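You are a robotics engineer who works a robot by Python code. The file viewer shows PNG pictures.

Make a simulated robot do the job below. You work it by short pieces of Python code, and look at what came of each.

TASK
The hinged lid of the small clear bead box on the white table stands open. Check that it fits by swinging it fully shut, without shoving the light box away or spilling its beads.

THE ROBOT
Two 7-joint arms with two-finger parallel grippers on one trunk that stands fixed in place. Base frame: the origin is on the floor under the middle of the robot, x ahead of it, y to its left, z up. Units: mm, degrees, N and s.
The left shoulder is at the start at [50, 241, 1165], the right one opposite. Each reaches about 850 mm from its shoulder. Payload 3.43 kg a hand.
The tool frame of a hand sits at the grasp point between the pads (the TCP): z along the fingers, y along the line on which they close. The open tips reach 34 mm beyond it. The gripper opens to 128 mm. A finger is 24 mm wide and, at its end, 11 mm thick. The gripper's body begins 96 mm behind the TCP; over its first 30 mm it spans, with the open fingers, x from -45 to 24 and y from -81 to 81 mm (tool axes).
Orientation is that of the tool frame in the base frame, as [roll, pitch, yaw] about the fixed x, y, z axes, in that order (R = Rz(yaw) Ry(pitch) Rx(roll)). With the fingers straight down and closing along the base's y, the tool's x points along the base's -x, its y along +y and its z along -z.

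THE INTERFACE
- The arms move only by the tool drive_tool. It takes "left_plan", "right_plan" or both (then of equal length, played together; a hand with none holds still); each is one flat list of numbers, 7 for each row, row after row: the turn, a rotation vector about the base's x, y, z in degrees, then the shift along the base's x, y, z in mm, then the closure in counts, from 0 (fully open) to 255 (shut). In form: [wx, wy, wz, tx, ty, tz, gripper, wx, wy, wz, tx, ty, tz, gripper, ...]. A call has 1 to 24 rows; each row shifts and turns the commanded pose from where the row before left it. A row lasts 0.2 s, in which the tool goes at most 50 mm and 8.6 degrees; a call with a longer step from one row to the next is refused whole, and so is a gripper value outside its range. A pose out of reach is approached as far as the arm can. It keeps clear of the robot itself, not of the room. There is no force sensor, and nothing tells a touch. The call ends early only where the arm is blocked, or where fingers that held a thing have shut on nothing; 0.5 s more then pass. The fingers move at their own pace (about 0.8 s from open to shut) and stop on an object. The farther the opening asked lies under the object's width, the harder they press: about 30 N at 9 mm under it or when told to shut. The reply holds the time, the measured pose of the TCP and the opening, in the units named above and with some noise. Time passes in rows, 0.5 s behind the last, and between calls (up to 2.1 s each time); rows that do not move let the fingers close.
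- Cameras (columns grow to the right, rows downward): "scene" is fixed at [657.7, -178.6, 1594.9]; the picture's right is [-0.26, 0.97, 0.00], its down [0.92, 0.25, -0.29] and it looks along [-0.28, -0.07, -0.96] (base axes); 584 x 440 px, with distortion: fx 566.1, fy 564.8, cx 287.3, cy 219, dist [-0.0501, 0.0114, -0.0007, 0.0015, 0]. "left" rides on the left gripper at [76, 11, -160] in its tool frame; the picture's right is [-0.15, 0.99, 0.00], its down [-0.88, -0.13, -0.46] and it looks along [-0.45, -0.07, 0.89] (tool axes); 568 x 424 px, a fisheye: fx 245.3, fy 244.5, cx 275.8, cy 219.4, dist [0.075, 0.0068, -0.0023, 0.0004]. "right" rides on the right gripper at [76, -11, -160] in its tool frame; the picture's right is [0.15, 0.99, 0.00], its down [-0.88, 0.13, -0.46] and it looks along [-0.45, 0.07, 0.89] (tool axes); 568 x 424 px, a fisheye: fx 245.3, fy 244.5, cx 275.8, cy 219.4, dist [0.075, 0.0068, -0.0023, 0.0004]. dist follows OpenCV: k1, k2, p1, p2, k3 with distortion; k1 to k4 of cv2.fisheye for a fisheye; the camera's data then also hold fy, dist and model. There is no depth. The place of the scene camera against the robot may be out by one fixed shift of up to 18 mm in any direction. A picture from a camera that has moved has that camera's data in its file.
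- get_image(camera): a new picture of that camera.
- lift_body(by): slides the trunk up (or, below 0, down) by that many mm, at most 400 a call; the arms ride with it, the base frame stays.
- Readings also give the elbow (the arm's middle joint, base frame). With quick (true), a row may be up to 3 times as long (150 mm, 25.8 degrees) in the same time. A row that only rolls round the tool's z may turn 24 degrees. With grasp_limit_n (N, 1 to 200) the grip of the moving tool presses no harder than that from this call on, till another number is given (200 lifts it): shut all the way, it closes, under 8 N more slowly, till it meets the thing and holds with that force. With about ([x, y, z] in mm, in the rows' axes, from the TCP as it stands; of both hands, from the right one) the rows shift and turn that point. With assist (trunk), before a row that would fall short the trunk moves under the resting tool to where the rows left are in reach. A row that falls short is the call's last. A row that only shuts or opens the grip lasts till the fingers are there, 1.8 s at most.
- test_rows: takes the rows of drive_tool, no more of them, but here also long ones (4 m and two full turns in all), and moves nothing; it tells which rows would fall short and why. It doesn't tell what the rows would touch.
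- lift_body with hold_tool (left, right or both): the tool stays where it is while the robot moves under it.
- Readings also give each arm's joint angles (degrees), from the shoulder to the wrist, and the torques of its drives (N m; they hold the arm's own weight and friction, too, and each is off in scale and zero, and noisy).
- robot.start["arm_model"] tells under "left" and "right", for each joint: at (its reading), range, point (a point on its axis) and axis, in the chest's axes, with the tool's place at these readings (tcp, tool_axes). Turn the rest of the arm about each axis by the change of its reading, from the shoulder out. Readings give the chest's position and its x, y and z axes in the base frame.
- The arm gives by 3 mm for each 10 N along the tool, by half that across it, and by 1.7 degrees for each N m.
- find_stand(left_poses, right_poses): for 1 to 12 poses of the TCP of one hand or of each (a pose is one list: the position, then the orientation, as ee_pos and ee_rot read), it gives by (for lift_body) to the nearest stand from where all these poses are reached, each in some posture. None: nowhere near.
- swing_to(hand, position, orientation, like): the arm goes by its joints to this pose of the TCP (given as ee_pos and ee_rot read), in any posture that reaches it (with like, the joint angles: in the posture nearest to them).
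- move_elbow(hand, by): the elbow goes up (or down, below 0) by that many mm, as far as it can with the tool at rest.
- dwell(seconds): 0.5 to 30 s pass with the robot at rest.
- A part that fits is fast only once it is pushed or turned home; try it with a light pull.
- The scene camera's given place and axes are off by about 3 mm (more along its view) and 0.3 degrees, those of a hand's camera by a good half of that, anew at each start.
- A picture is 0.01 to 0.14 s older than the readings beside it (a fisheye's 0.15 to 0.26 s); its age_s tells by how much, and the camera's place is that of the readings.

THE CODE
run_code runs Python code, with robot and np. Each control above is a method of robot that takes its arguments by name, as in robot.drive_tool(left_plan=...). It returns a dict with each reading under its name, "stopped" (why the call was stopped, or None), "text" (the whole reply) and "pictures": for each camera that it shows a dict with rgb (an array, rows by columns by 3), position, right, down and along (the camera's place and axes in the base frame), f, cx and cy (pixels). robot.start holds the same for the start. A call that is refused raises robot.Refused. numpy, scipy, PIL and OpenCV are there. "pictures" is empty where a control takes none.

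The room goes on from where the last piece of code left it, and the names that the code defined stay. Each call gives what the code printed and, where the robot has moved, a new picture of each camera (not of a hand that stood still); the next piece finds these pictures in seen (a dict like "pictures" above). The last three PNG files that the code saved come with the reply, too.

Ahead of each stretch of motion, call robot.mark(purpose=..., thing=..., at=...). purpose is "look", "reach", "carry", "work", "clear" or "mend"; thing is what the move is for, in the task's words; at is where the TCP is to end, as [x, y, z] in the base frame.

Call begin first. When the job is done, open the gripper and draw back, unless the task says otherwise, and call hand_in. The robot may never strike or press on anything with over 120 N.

Request:
begin()

```text
The code runs in /workdir/runs/start0.
time: 0.0
left_ee_pos: [439.8, -32.5, 1049.7]
left_ee_rot: [180.0, 0.0, -179.9]
left_grip_width: 127.8
left_joint angles: [106.1, 5.7, -88.6, 80.7, 105.4, -95.4, 76.0]
left_joint torques: [12.79, 1.29, 4.12, -1.41, -0.02, -0.08, 0.18]
left_elbow: [348.2, 252.9, 1252.6]
right_ee_pos: [339.2, -377.9, 985.6]
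right_ee_rot: [179.9, 0.1, 180.0]
right_grip_width: 128.1
right_joint angles: [44.7, 80.7, -29.8, 123.3, -87.1, 106.4, -140.6]
right_joint torques: [5.11, 9.11, 7.01, -0.5, 0.03, 0.06, -0.08]
right_elbow: [106.4, -546.9, 1132.8]
trunk travel left (down, up): [-337.0, 65.0]
chest position: [0.3, 0.4, 1165.1]
chest axes: [[1.0, 0.0, 0.0], [0.0, 1.0, 0.0], [0.0, 0.0, 1.0]]
at 0 s; pictures: scene, right, left
```

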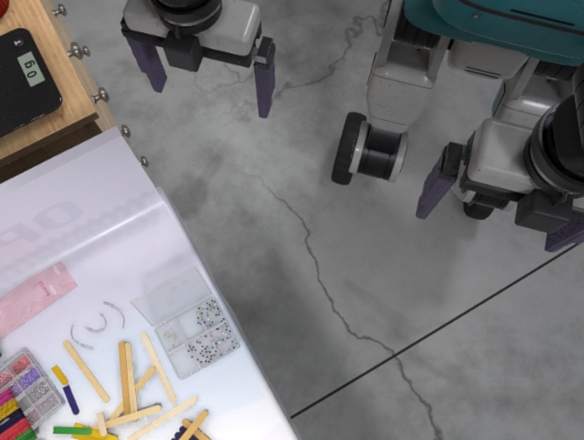

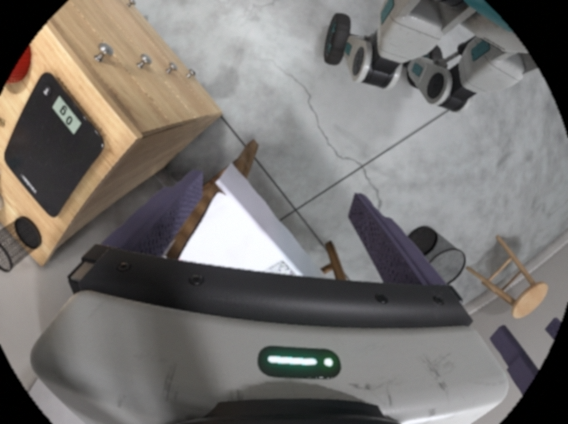

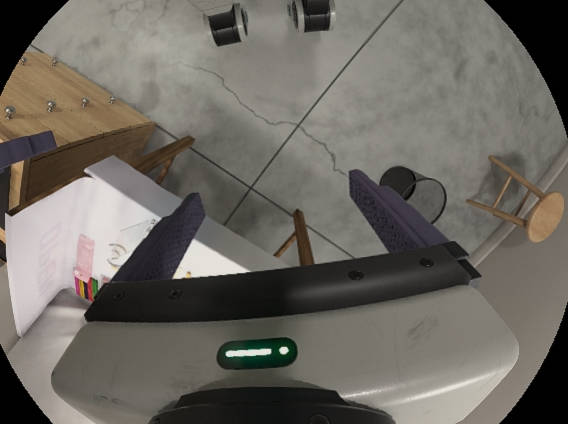

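```python
from PIL import Image
import cv2
print(robot.start.keys())
P=robot.start['pictures']
for k,v in P.items():
    print(k,{a:b for a,b in v.items() if a!='rgb'})
def crop(p,box,s,name):
    im=Image.fromarray(np.asarray(p['rgb']).astype(np.uint8)).crop(box)
    im=im.resize((im.width*s,im.height*s),Image.BICUBIC); im.save(name)
crop(P['scene'],(110,245,270,395),6,'a.png')
crop(P['scene'],(0,0,584,440),2,'b.png')
crop(P['left'],(0,130,280,350),4,'c.png')
print(robot.start['arm_model'])
```

```text
dict_keys(['stopped', 'text', 'time', 'left_ee_pos', 'left_ee_rot', 'left_grip_width', 'left_joint angles', 'left_joint torques', 'left_elbow', 'right_ee_pos', 'right_ee_rot', 'right_grip_width', 'right_joint angles', 'right_joint torques', 'right_elbow', 'trunk travel left (down, up)', 'chest position', 'chest axes', 'pictures', 'arm_model'])
scene {'position': array([ 657.7, -178.6, 1594.9]), 'right': array([-0.2615,  0.9652,  0.    ]), 'down': array([ 0.9248,  0.2506, -0.2861]), 'along': array([-0.2762, -0.0748, -0.9582]), 'f': 566.1, 'cx': 287.3, 'cy': 219.0, 'fy': 564.8, 'dist': array([-0.0501,  0.0114, -0.0007,  0.0015,  0.    ]), 'model': 'radial', 'age_s': 0.086}
right {'position': array([ 263. , -390.7, 1145.2]), 'right': array([-1.465e-01,  9.893e-01,  7.000e-04]), 'down': array([0.8805, 0.13  , 0.4559]), 'along': array([ 0.4509,  0.0674, -0.89  ]), 'f': 245.3, 'cx': 275.8, 'cy': 219.4, 'fy': 244.5, 'dist': array([ 0.075 ,  0.0068, -0.0023,  0.0004]), 'model': 'fisheye', 'age_s': 0.187}
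left {'position': array([ 362.4,  -21.5, 1209. ]), 'right': array([1.470e-01, 9.891e-01, 1.000e-04]), 'down': array([ 0.881 , -0.131 ,  0.4548]), 'along': array([ 0.4498, -0.0668, -0.8906]), 'f': 245.3, 'cx': 275.8, 'cy': 219.4, 'fy': 244.5, 'dist': array([ 0.075 ,  0.0068, -0.0023,  0.0004]), 'model': 'fisheye', 'age_s': 0.193}
{'left': {'at': [106.11, 5.68, -88.64, 80.67, 105.41, -95.41, 75.98], 'range': [[-66.0, 170.0], [-23.0, 147.0], [-147.0, 147.0], [2.0, 144.0], [-164.0, 164.0], [-115.0, 115.0], [-172.0, 172.0]], 'point': [[50.0, 176.8, 0.0], [50.0, 241.2, 0.0], [138.9, 250.4, 25.7], [348.1, 251.9, 86.6], [390.0, 164.4, 100.9], [439.4, -32.6, 120.2], [439.4, -32.6, 65.2]], 'axis': [[0.0, -1.0, 0.0], [-0.2775, 0.0, 0.9607], [-0.956, -0.099, -0.2761], [0.2796, -0.0237, -0.9598], [-0.2423, 0.9656, -0.0944], [-0.9699, -0.2433, 0.0002], [0.0002, 0.0002, 1.0]], 'slides': [False, False, False, False, False, False, False], 'tcp': [439.3, -32.6, -115.8], 'tool_axes': [[-1.0, -0.0011, 0.0002], [-0.0011, 1.0, -0.0002], [-0.0002, -0.0002, -1.0]]}, 'right': {'at': [44.75, 80.73, -29.75, 123.32, -87.05, 106.44, -140.57], 'range': [[-66.0, 170.0], [-23.0, 147.0], [-147.0, 147.0], [2.0, 144.0], [-164.0, 164.0], [-115.0, 115.0], [-172.0, 172.0]], 'point': [[50.0, -176.7, 0.0], [50.0, -241.1, 0.0], [60.5, -332.9, -10.6], [104.4, -545.5, -30.2], [188.0, -502.7, -2.1], [339.1, -378.4, 55.6], [339.1, -378.4, 0.6]], 'axis': [[0.0, -1.0, 0.0], [-0.7102, 0.0, -0.704], [0.1134, -0.9869, -0.1144], [-0.2507, -0.1398, 0.9579], [0.7411, 0.609, 0.2828], [-0.6349, 0.7726, 0.0002], [-0.0003, 0.0001, -1.0]], 'slides': [False, False, False, False, False, False, False], 'tcp': [339.1, -378.4, -180.4], 'tool_axes': [[-1.0, 0.0002, 0.0003], [0.0002, 1.0, 0.0001], [-0.0003, 0.0001, -1.0]]}}
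at 0 s; pictures: a.png, b.png, c.png
```

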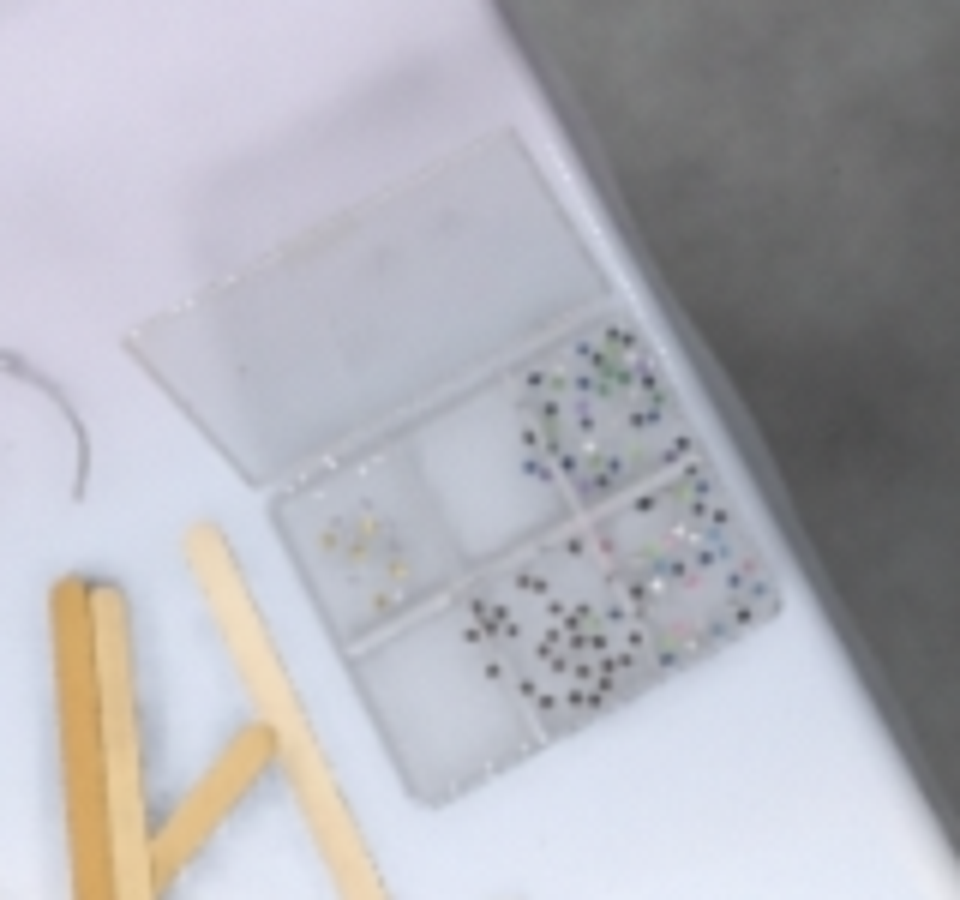

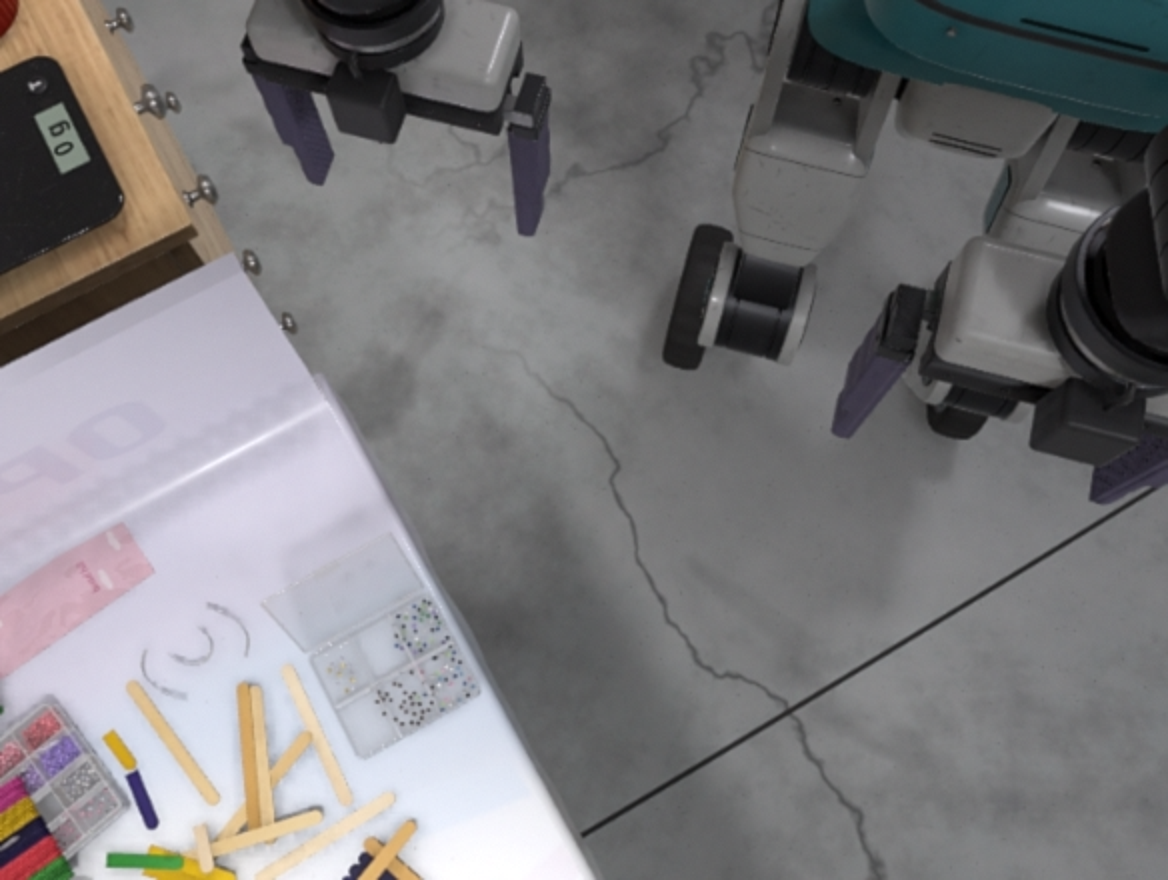

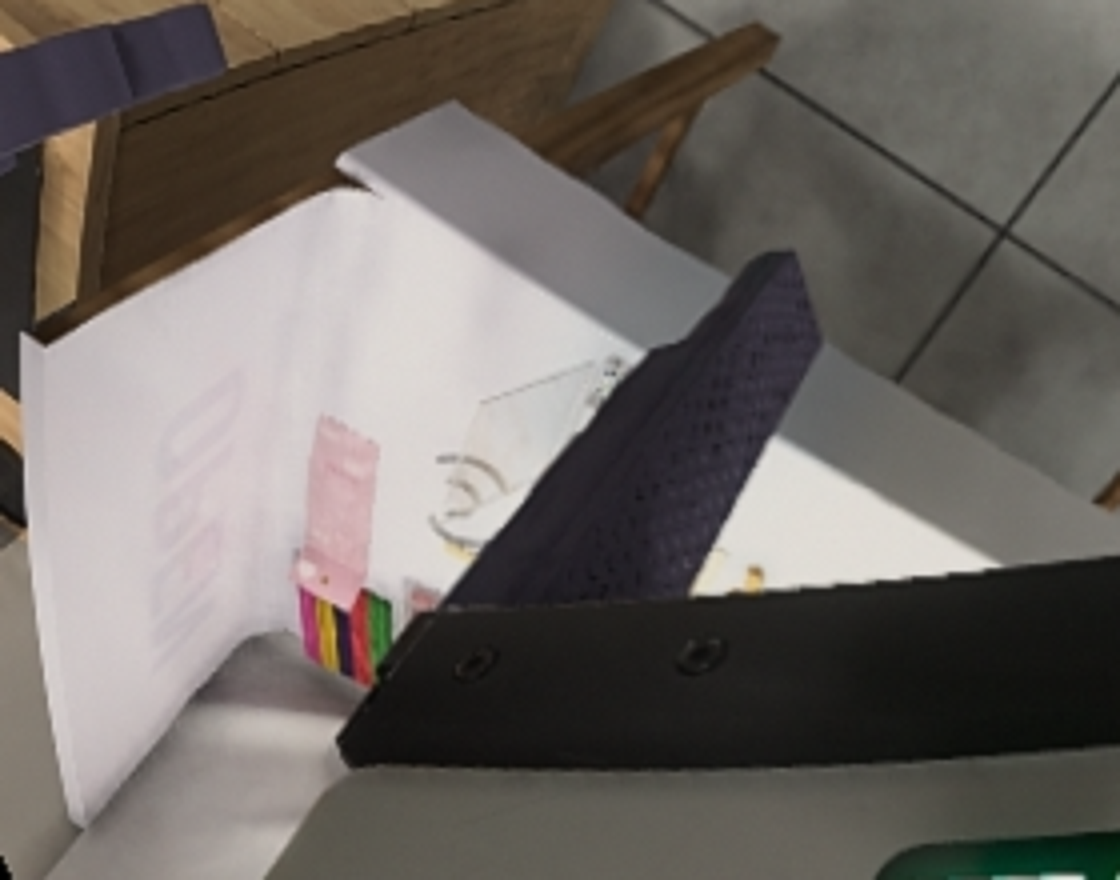

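```python
def ray(p,u,v):
    K=np.array([[p['f'],0,p['cx']],[0,p['fy'],p['cy']],[0,0,1.]])
    pt=np.array([[[u,v]]],float)
    if p['model']=='fisheye':
        n=cv2.fisheye.undistortPoints(pt,K,np.array(p['dist'],float).reshape(4,1))[0,0]
    else:
        n=cv2.undistortPoints(pt,K,np.array(p['dist'],float))[0,0]
    d=n[0]*np.array(p['right'])+n[1]*np.array(p['down'])+np.array(p['along'])
    return np.array(p['position'],float),d/np.linalg.norm(d)
def proj(p,X):
    X=np.atleast_2d(np.array(X,float))-p['position']
    c=np.stack([X@p['right'],X@p['down'],X@p['along']],1)
    K=np.array([[p['f'],0,p['cx']],[0,p['fy'],p['cy']],[0,0,1.]])
    if p['model']=='fisheye':
        o,_=cv2.fisheye.projectPoints(c.reshape(-1,1,3),np.zeros(3),np.zeros(3),K,np.array(p['dist'],float).reshape(4,1))
    else:
        o,_=cv2.projectPoints(c.reshape(-1,1,3),np.zeros(3),np.zeros(3),K,np.array(p['dist'],float))
    return o.reshape(-1,2)
def tri(*rs):
    A=np.zeros((3,3));b=np.zeros(3)
    for o,d in rs:
        M=np.eye(3)-np.outer(d,d);A+=M;b+=M@o
    X=np.linalg.solve(A,b)
    return X,[round(float(np.linalg.norm(np.cross(X-o,d))),1) for o,d in rs]
def atz(p,u,v,z):
    o,d=ray(p,u,v);return o+d*(z-o[2])/d[2]
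def avg(cam,n=8):
    ps=[robot.get_image(camera=cam)['pictures'][cam] for i in range(n)]
    q=dict(ps[-1]); q['rgb']=np.mean([np.asarray(p['rgb'],float) for p in ps],0)
    for k in ['position','right','down','along']:
        q[k]=np.mean([p[k] for p in ps],0)
    return q
def crop(p,box,s,name,lo=None,hi=None,grid=10,pts=None):
    a=np.asarray(p['rgb'],float)[box[1]:box[3],box[0]:box[2]]
    if lo is not None: a=(a-lo)/(hi-lo)*255
    a=cv2.resize(a,None,fx=s,fy=s,interpolation=cv2.INTER_CUBIC)
    a=np.ascontiguousarray(np.clip(a,0,255).astype(np.uint8))
    if grid:
        for u in range((box[0]//grid+1)*grid,box[2],grid):
            x=int((u-box[0]+.5)*s); cv2.line(a,(x,0),(x,8),(255,0,0),1); cv2.putText(a,str(u),(x-12,20),0,.35,(255,0,0),1)
        for v in range((box[1]//grid+1)*grid,box[3],grid):
            y=int((v-box[1]+.5)*s); cv2.line(a,(0,y),(8,y),(255,0,0),1); cv2.putText(a,str(v),(10,y+4),0,.35,(255,0,0),1)
    if pts is not None:
        for u,v in pts:
            cv2.circle(a,(int((u-box[0]+.5)*s),int((v-box[1]+.5)*s)),3,(255,0,0),1)
    Image.fromarray(a).save(name)
S0=avg('scene');L0=avg('left');R0=avg('right')
crop(S0,(120,255,255,390),8,'a.png',120,240)
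crop(L0,(70,145,200,290),8,'b.png',100,255)
crop(R0,(170,150,340,290),6,'c.png',100,255)
```

```text
at 0 s; pictures: a.png, b.png, c.png
```

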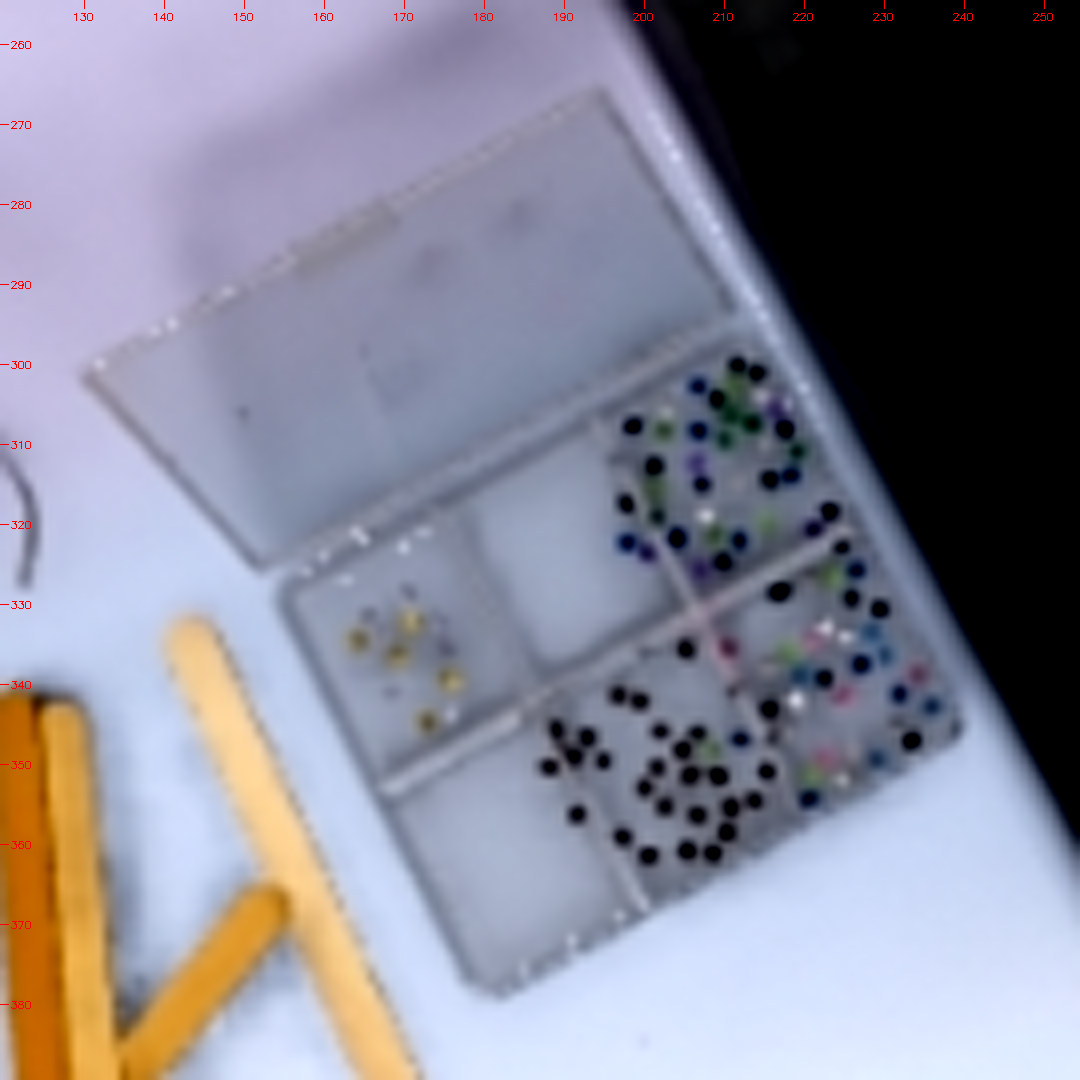

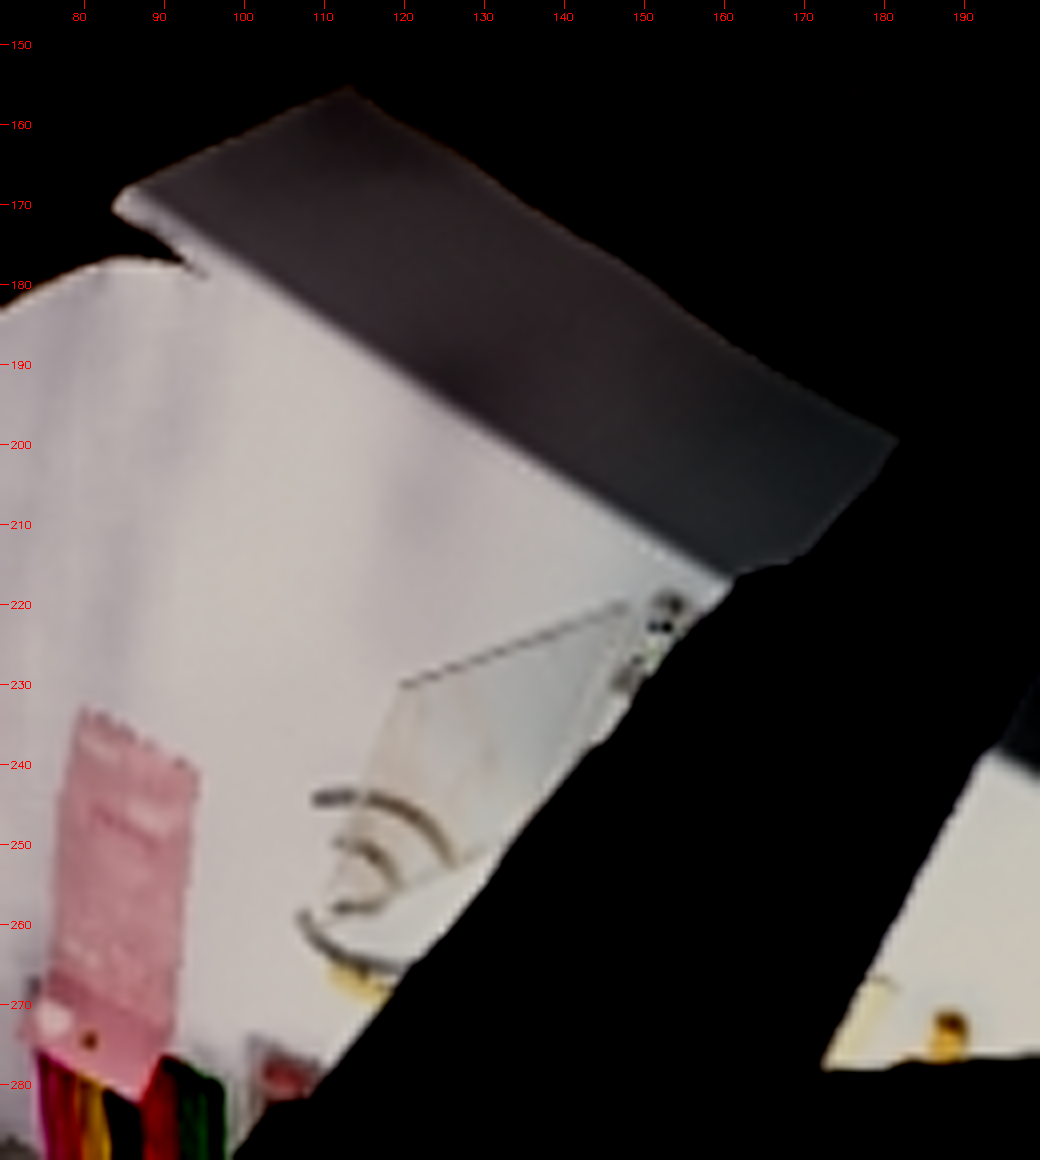

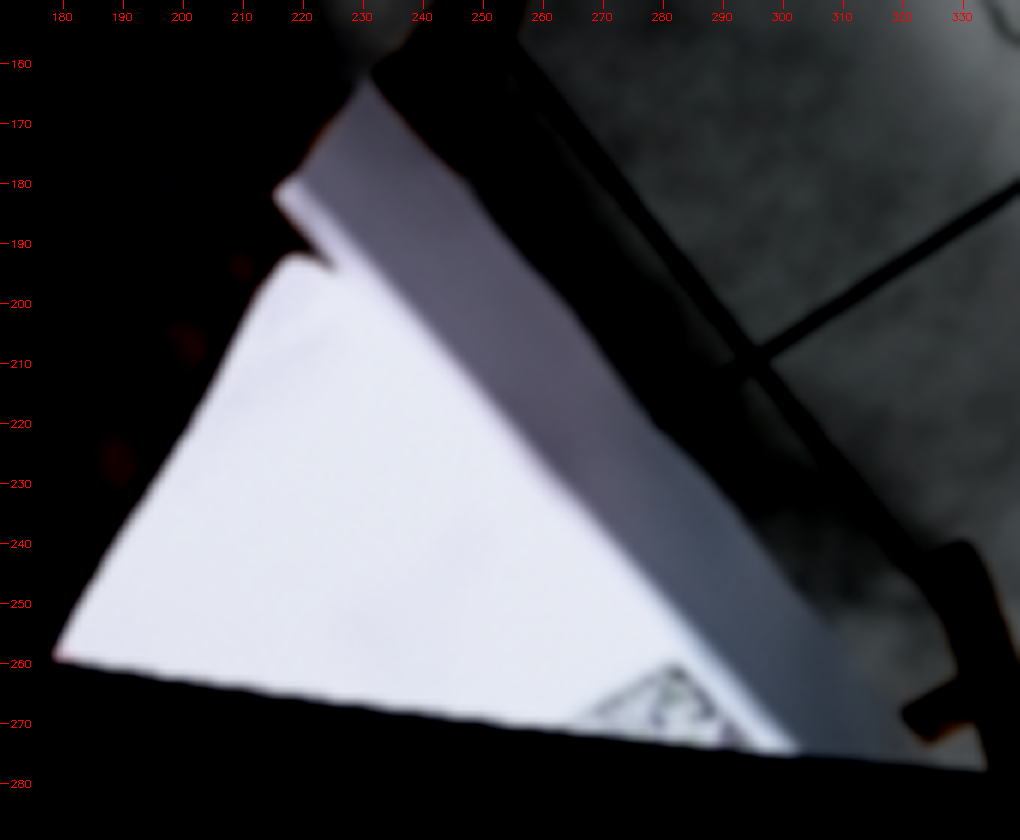

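```python
np.set_printoptions(precision=1,suppress=True)
pairs={'lidtipR':((194.5,265.5),(119.5,230.3)),'lidtipL':((129.8,301.3),(109.5,260.5)),'lidhingeR':((211.7,293.5),(148,220)),
'pinkA':((61.5,261.5),(79.7,232.7)),'pinkB':((77.5,286),(94.5,241)),'wireEnd':((122.7,327.5),(126.3,252.7)),'wireEnd2':((104,302.5),(108.8,244.3)),'bead':((212.8,300.5),(153.5,219.7))}
for k,(a,b) in pairs.items():
    print(k,*tri(ray(S0,*a),ray(L0,*b)))
print('corner L-R',*tri(ray(L0,83.5,170.3),ray(R0,215,182)))
print('notch L-R',*tri(ray(L0,95,179),ray(R0,225.5,194.5)))
print('low L-R',*tri(ray(L0,113,155.3),ray(R0,230.5,162)))
crop(S0,(0,120,200,340),5,'a.png',60,255)
crop(L0,(0,145,140,345),6,'b.png',20,255)
```

```text
lidtipR [ 532.  -346.9  839.6] [6.6, 6.6]
lidtipL [ 602.  -417.8  833.6] [6.1, 6.1]
lidhingeR [ 552.8 -327.2  762.2] [7.7, 7.7]
pinkA [ 564.9 -569.9  742.9] [6.8, 6.8]
pinkB [ 594.8 -531.6  743.1] [6.4, 6.4]
wireEnd [ 636.6 -441.   748.4] [5.6, 5.6]
wireEnd2 [ 607.4 -482.   748.5] [7.3, 7.3]
bead [ 560.9 -325.   745.1] [7.2, 7.2]
corner L-R [ 409.1 -475.9  741. ] [1.2, 1.2]
notch L-R [ 435.6 -457.7  732.7] [0.7, 0.7]
low L-R [ 403.1 -469.8  620.9] [0.0, 0.0]
at 0 s; pictures: a.png, b.png
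```

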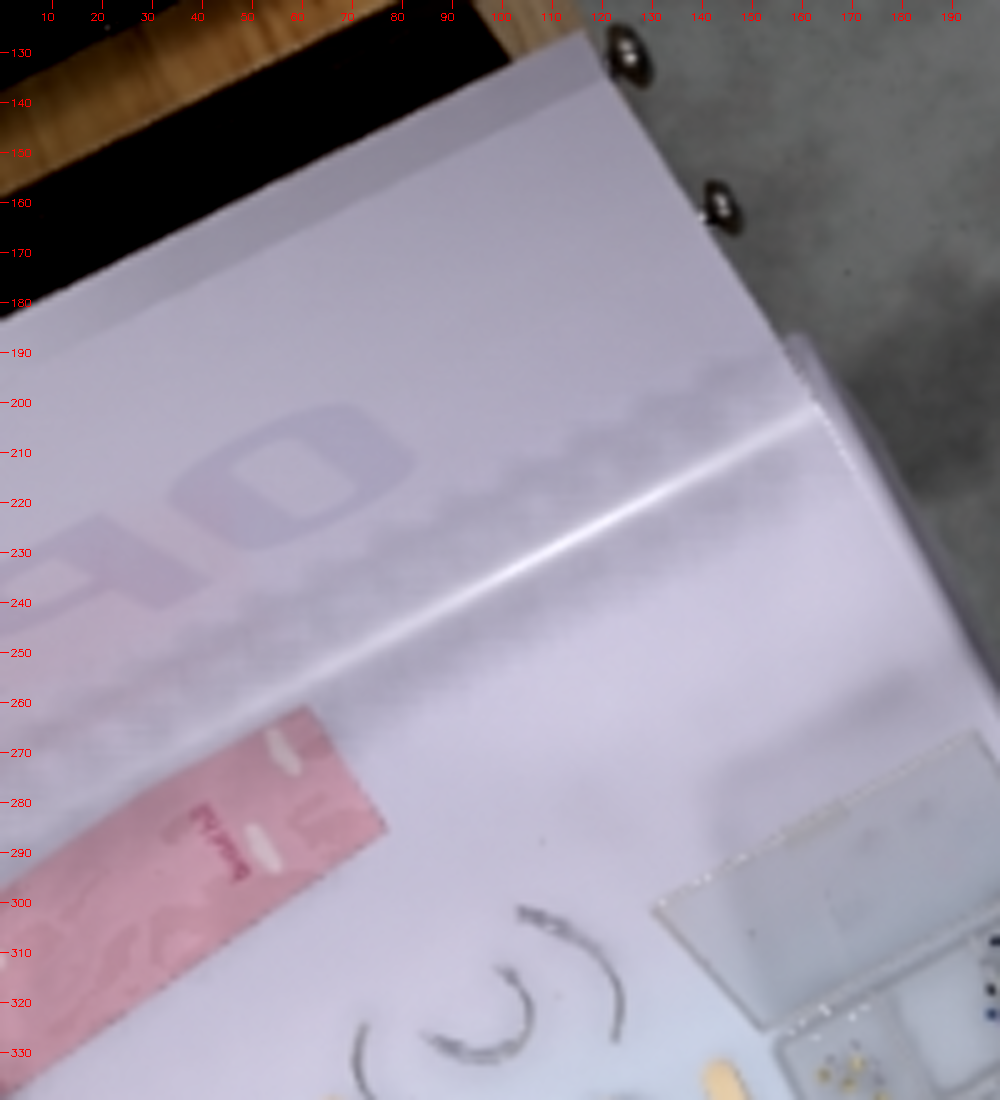

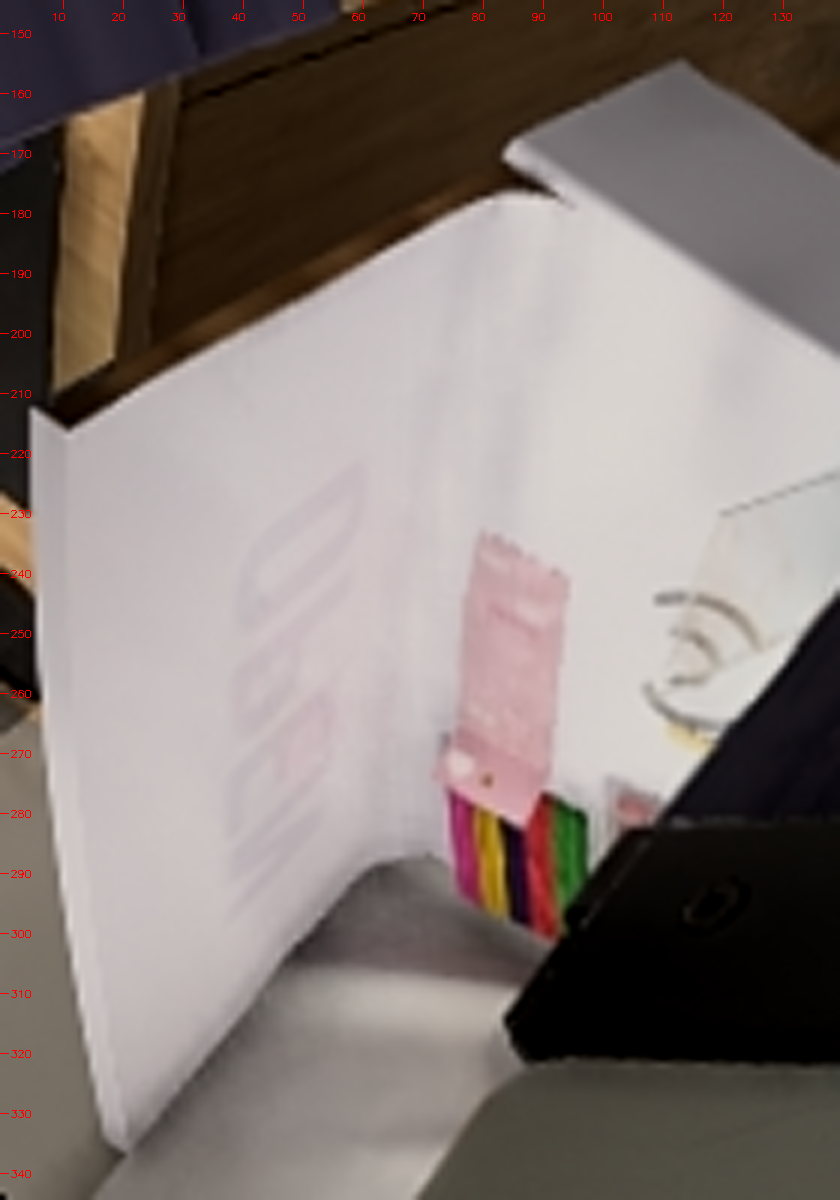

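```python
def tips(c):
    return [np.array(c)+[dx,sy*dy,-34] for sy in(-1,1) for dy in (64,75) for dx in(-12,12)]
pr=proj(S0,tips(robot.start['right_ee_pos']));pl=proj(S0,tips(robot.start['left_ee_pos']))
crop(S0,(110,0,290,135),6,'a.png',0,160,pts=pr)
crop(S0,(400,120,584,265),6,'b.png',0,160,pts=pl)
crop(R0,(80,140,480,330),3,'c.png',0,200,grid=20,pts=proj(R0,tips(robot.start['right_ee_pos'])))
print(pr,pl)
```

```text
[[157.7  74.2]
 [151.5  90.1]
 [149.7  72.3]
 [143.5  88.2]
 [252.6  96.9]
 [247.3 113.3]
 [260.9  98.9]
 [255.6 115.4]] [[415.9 194.7]
 [411.5 215.1]
 [406.  192.2]
 [401.5 212.6]
 [532.4 224.3]
 [529.3 245.2]
 [542.5 226.8]
 [539.4 247.8]]
at 0 s; pictures: a.png, b.png, c.png
```

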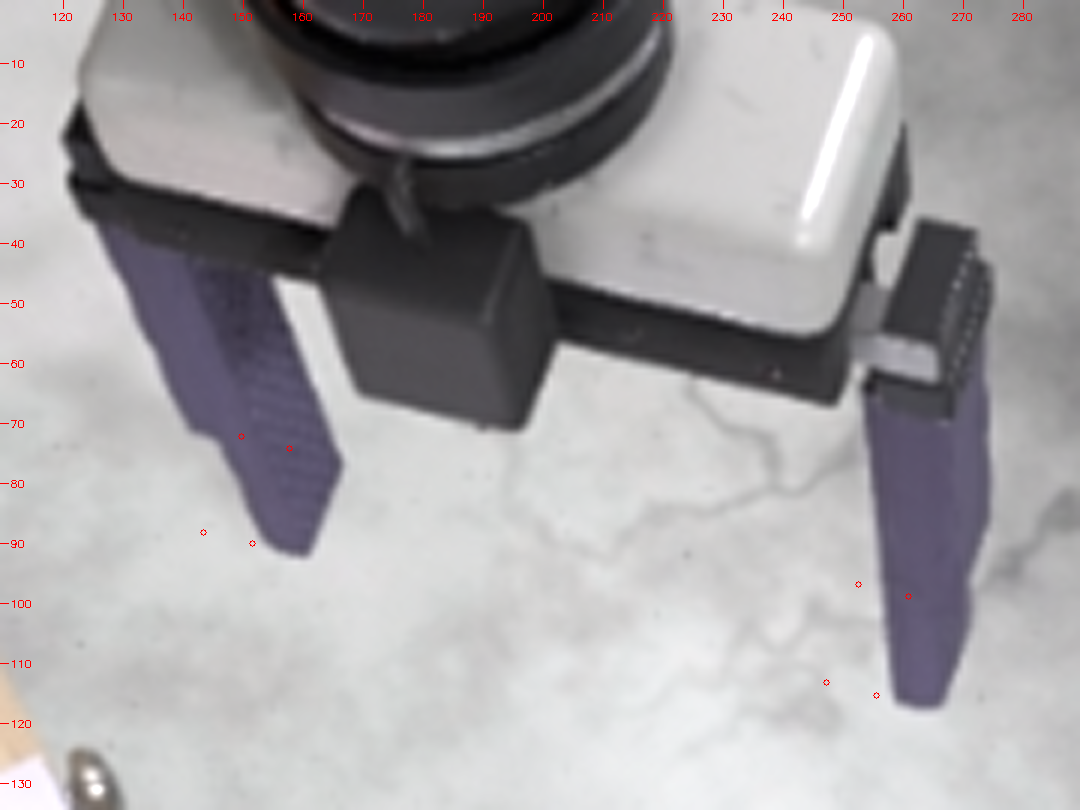

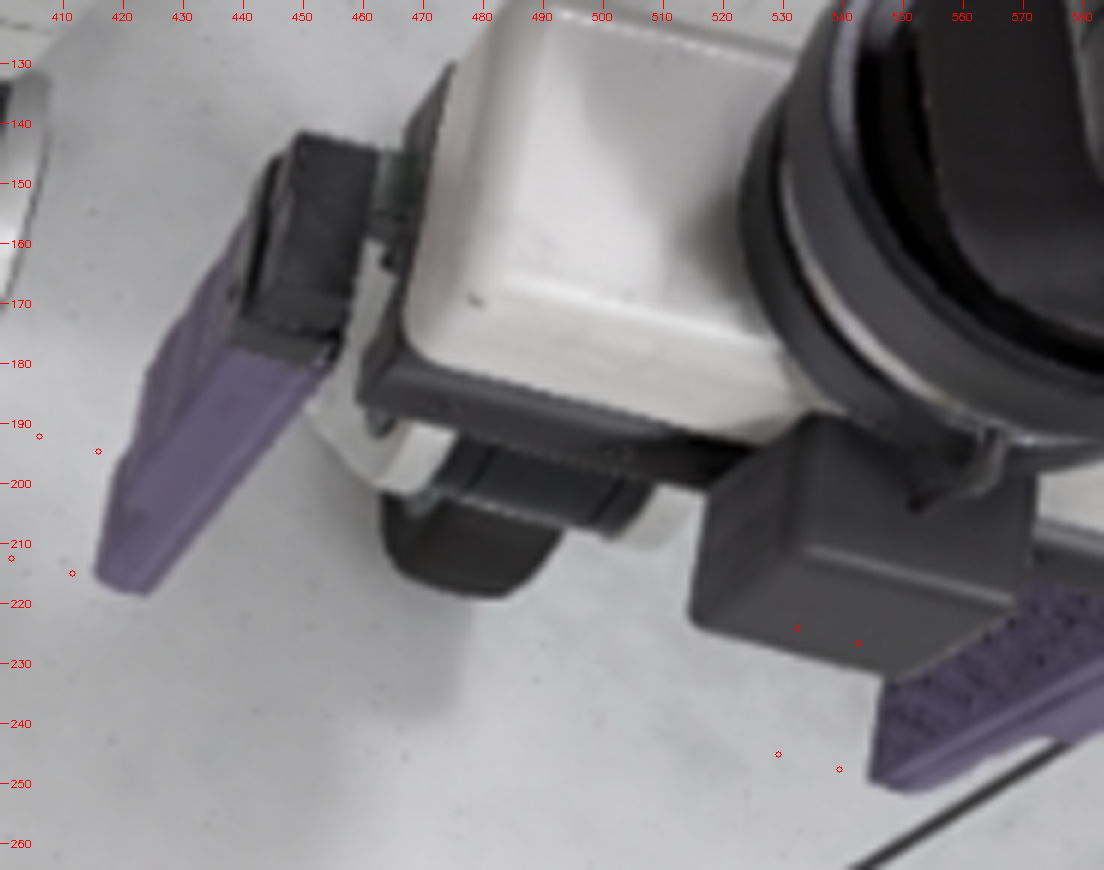

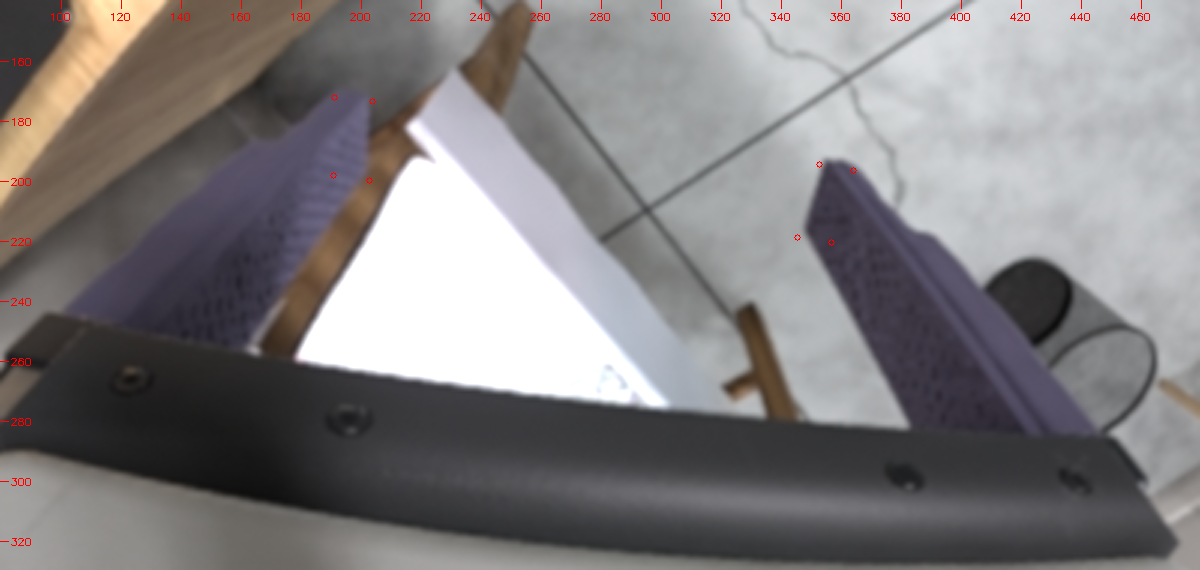

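```python
from scipy.optimize import least_squares
from scipy.spatial.transform import Rotation as Rot
rp=np.array(robot.start['right_ee_pos']);lp=np.array(robot.start['left_ee_pos'])
obs=[(rp+[12,-65,-34],(161,92.3)),(rp+[12,65,-34],(258.5,117)),(rp+[-12,-65,-34],(166.7,76.7)),(lp+[12,-65,-34],(424.3,218.7)),(lp+[12,65,-34],(544,249.5))]
def adj(p,x):
    q=dict(p);q['position']=np.array(p['position'])+x[:3]
    R=Rot.from_rotvec(np.radians(x[3:6])).as_matrix()
    for k in['right','down','along']:q[k]=R@np.array(p[k])
    return q
pairs['backtop']=((116.3,126),(5,212.5))
def res(x):
    q=adj(S0,x);r=[]
    for X,uv in obs:r+=list((proj(q,X)[0]-uv)/0.7)
    for k,(a,b) in pairs.items():
        o1,d1=ray(q,*a);o2,d2=ray(L0,*b);n=np.cross(d1,d2);n/=np.linalg.norm(n)
        r.append((o1-o2)@n/3)
    r+=list(x[3:6]/0.25)+list(x[:3]/15)
    return r
f=least_squares(res,np.zeros(6));SX=f.x;print(SX.round(2).tolist(),np.array(f.fun))
S=adj(S0,SX)
for k,(a,b) in pairs.items():
    print(k,*tri(ray(S,*a),ray(L0,*b)))
print('corner',*tri(ray(S,158,186.5),ray(L0,83.5,170.3),ray(R0,215,182)))
print('bead',*tri(ray(S,212.8,300.5),ray(L0,153.5,219.7),ray(R0,282,262)))
for z in (750,755,760):
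  print(z,[atz(S,*uv,z) for uv in [(153.8,328),(212.5,294.5),(241,346.5),(180,380.5)]])
```

```text
[-0.44, -13.43, -2.58, -0.13, 0.11, -0.08] [-0.4  1.4  0.2 -0.3  0.2  0.8 -0.2  0.2  0.9 -0.2 -0.8 -0.4 -1.2 -1.2
 -0.8  0.2 -1.2 -0.8 -0.6 -0.5  0.4 -0.3 -0.  -0.9 -0.2]
lidtipR [ 532.8 -359.8  830.4] [1.3, 1.3]
lidtipL [ 603.5 -430.6  826.4] [0.6, 0.6]
lidhingeR [ 553.8 -339.6  751.4] [1.9, 1.9]
pinkA [ 565.6 -585.2  734. ] [1.8, 1.8]
pinkB [ 595.8 -546.   734.4] [1.1, 1.1]
wireEnd [ 638.2 -453.9  740. ] [0.3, 0.3]
wireEnd2 [ 608.8 -495.9  739.7] [1.8, 1.8]
bead [ 561.9 -337.4  734.1] [1.2, 1.2]
backtop [ 411.  -479.4  958.9] [1.0, 1.0]
corner [ 409.8 -476.1  739.5] [1.2, 1.7, 1.0]
bead [ 561.8 -334.4  740.6] [2.0, 3.0, 2.0]
750 [array([ 626.6, -406.2,  750. ]), array([ 556. , -336.9,  750. ]), array([ 618.4, -274.1,  750. ]), array([ 688. , -345.5,  750. ])]
755 [array([ 626.8, -404.9,  755. ]), array([ 556.6, -336. ,  755. ]), array([ 618.6, -273.6,  755. ]), array([ 687.8, -344.6,  755. ])]
760 [array([ 627. , -403.6,  760. ]), array([ 557.2, -335.2,  760. ]), array([ 618.8, -273.1,  760. ]), array([ 687.6, -343.7,  760. ])]
at 0 s; pictures: none, as the robot has not moved
```

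```python
ang=np.radians(-44.5)
U=np.array([np.cos(ang),np.sin(ang),0]);N=np.array([-np.sin(ang),np.cos(ang),0]);Z=np.array([0,0,1.])
H=np.array([591,-371.5,753.])
def W(u,n,z): return np.array([H[0],H[1],0])+u*U+n*N+z*Z
def UN(X):
    d=np.array(X)-H;return np.array([d@U,d@N,X[2]])
p0=rp.copy();p3=W(0,-62,895)
c1=p0+[90,5,0];c2=p3+[-25,15,70]
n=12;ts=np.linspace(0,1,n+1);s=ts*ts*(3-2*ts)
pts=np.array([(1-t)**3*p0+3*t*(1-t)**2*c1+3*t*t*(1-t)*c2+t**3*p3 for t in s])
plan1=[]
for i in range(n):
    plan1+=[0,0,-44.5*(s[i+1]-s[i]),*(pts[i+1]-pts[i]),255]
plan1=[float(x) for x in plan1]
print(pts, UN([411,-479.4,959]))
rest=[W(0,-55,850),W(0,0,862),W(0,50,835),W(0,70,788)]
pl=list(plan1);q=p3
for r in rest:
    pl+=[0,0,0,*map(float,r-q),255];q=r
print(robot.test_rows(right_plan=pl)['text'])
```

```text
[[ 339.2 -377.9  985.6]
 [ 344.5 -377.6  985.6]
 [ 359.2 -377.3  985.2]
 [ 381.4 -377.8  984. ]
 [ 408.6 -379.8  980.9]
 [ 438.4 -383.8  975.3]
 [ 467.7 -389.3  966.5]
 [ 494.1 -395.8  954.6]
 [ 515.6 -402.3  940. ]
 [ 531.1 -407.9  924.3]
 [ 540.9 -412.2  909.8]
 [ 546.  -414.8  899.1]
 [ 547.5 -415.7  895. ]] [ -52.8 -203.1  959. ]
every row is in reach
at 0 s; pictures: scene
```

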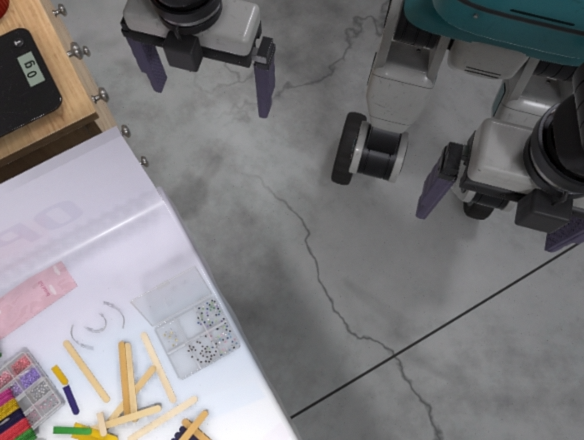

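```python
robot.mark(purpose="reach",thing="hinged lid of the bead box",at=[float(x) for x in p3])
r=robot.drive_tool(right_plan=plan1);print(r['text'])
cmd=p3.copy()
R1=avg('right');S1=adj(avg('scene'),SX)
crop(R1,(220,130,400,290),6,'a.png',80,255)
```

```text
time: 2.9
left_ee_pos: [439.8, -32.5, 1049.7]
left_ee_rot: [180.0, 0.0, -179.9]
left_grip_width: 127.8
left_joint angles: [106.1, 5.7, -88.6, 80.6, 105.4, -95.4, 76.0]
left_joint torques: [12.81, 1.33, 4.12, -1.53, 0.01, -0.08, 0.23]
left_elbow: [348.2, 252.9, 1252.6]
right_ee_pos: [546.5, -415.9, 895.9]
right_ee_rot: [-179.8, 0.0, 135.4]
right_grip_width: 0.3
right_joint angles: [69.2, 49.6, -59.9, 67.9, -108.0, 97.6, -121.8]
right_joint torques: [10.34, 4.77, 6.87, 1.8, -0.03, -0.01, -0.01]
right_elbow: [254.7, -465.9, 1098.9]
right joints allow a turn about the tool's z of: [300.0, -50.0]
trunk travel left (down, up): [-337.0, 65.0]
chest position: [0.3, 0.4, 1164.8]
chest axes: [[1.0, 0.0, 0.0], [0.0, 1.0, 0.0], [0.0, 0.0, 1.0]]
at 3 s; pictures: scene, right, a.png
```

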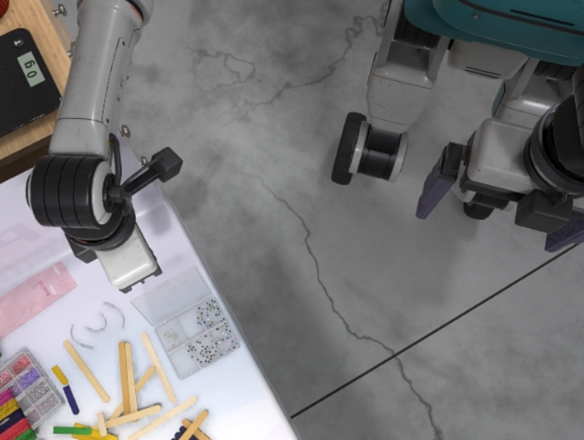

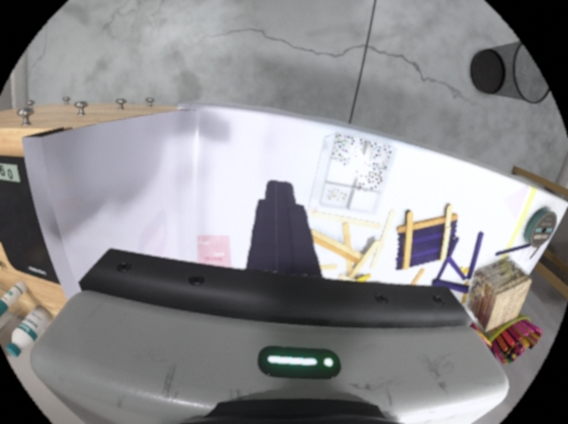

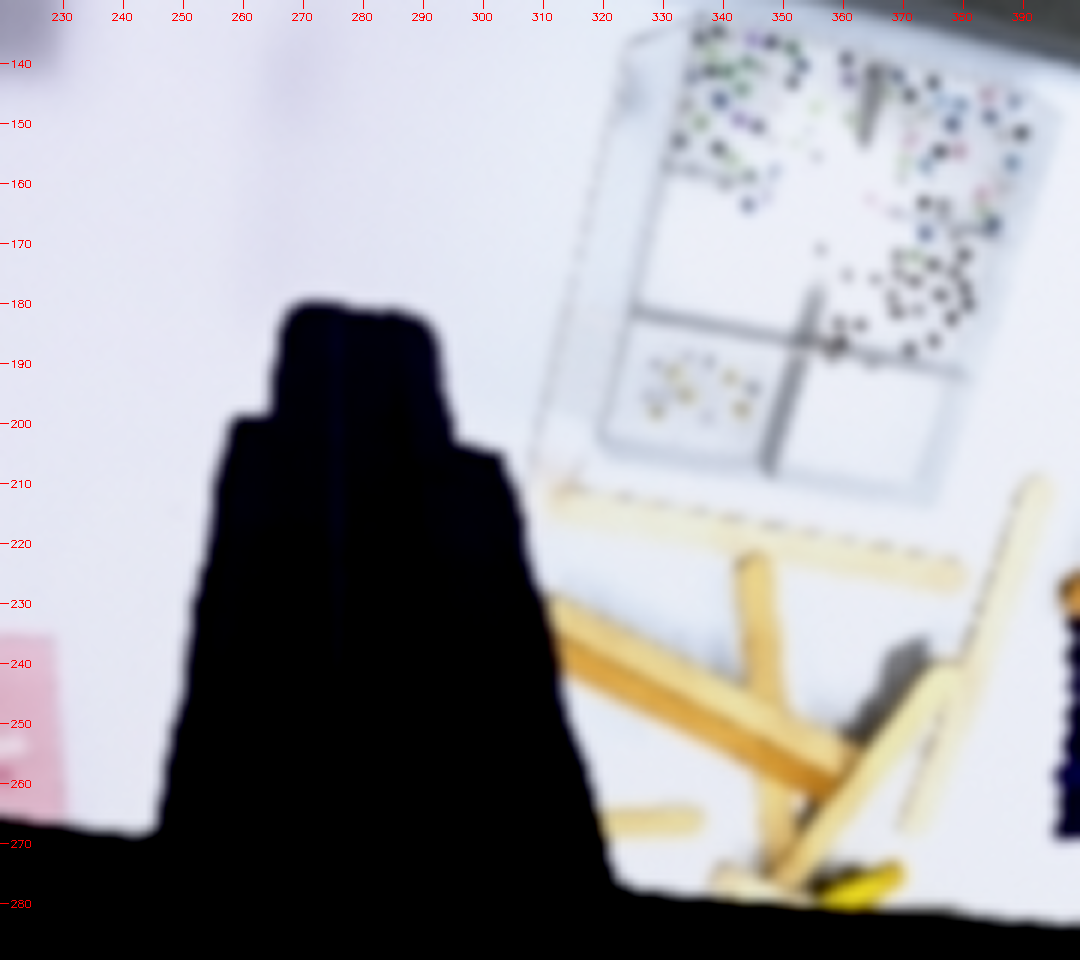

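```python
crop(R1,(295,115,410,230),9,'a.png',185,255)
crop(S1,(120,255,255,390),8,'b.png',140,230)
print('lidtipR',*[UN(tri(ray(S,194.5,265.5),ray(R1,324,136.5),ray(L0,119.5,230.3))[0])],tri(ray(S,194.5,265.5),ray(R1,324,136.5),ray(L0,119.5,230.3))[1])
for k,a,b in [('tipR',(194.5,265.5),(324,136.5)),('tipL',(129.8,301.3),(307.5,209)),('y1',(164.3,334.3),(329,198)),('y2',(173,344.6),(343.2,197.7)),('y3',(175.8,339.5),(341.2,192.4)),('blk',(233.5,347),(389.7,151.6)),('blk2',(211.7,300),(336.2,135.8)),('stick',(142.3,331.5),(310.5,212))]:
    X,e=tri(ray(S,*a),ray(R1,*b));print(k,UN(X),e)
```

```text
lidtipR [-51.6 -29.7 835.1] [1.8, 3.0, 3.4]
tipR [-51.1 -28.  841.3] [1.1, 1.1]
tipL [ 41.2 -28.9 815.6] [12.3, 12.3]
y1 [ 39.9  16.1 746.4] [1.1, 1.1]
y2 [ 35.9  35.9 746.9] [0.8, 0.8]
y3 [ 28.9  31.3 746.3] [0.8, 0.8]
blk [-39.4  83.5 747.2] [0.6, 0.6]
blk2 [-45.    6.6 747.9] [0.8, 0.8]
stick [ 66.8  -4.4 742.5] [1.5, 1.5]
at 3 s; pictures: a.png, b.png
```

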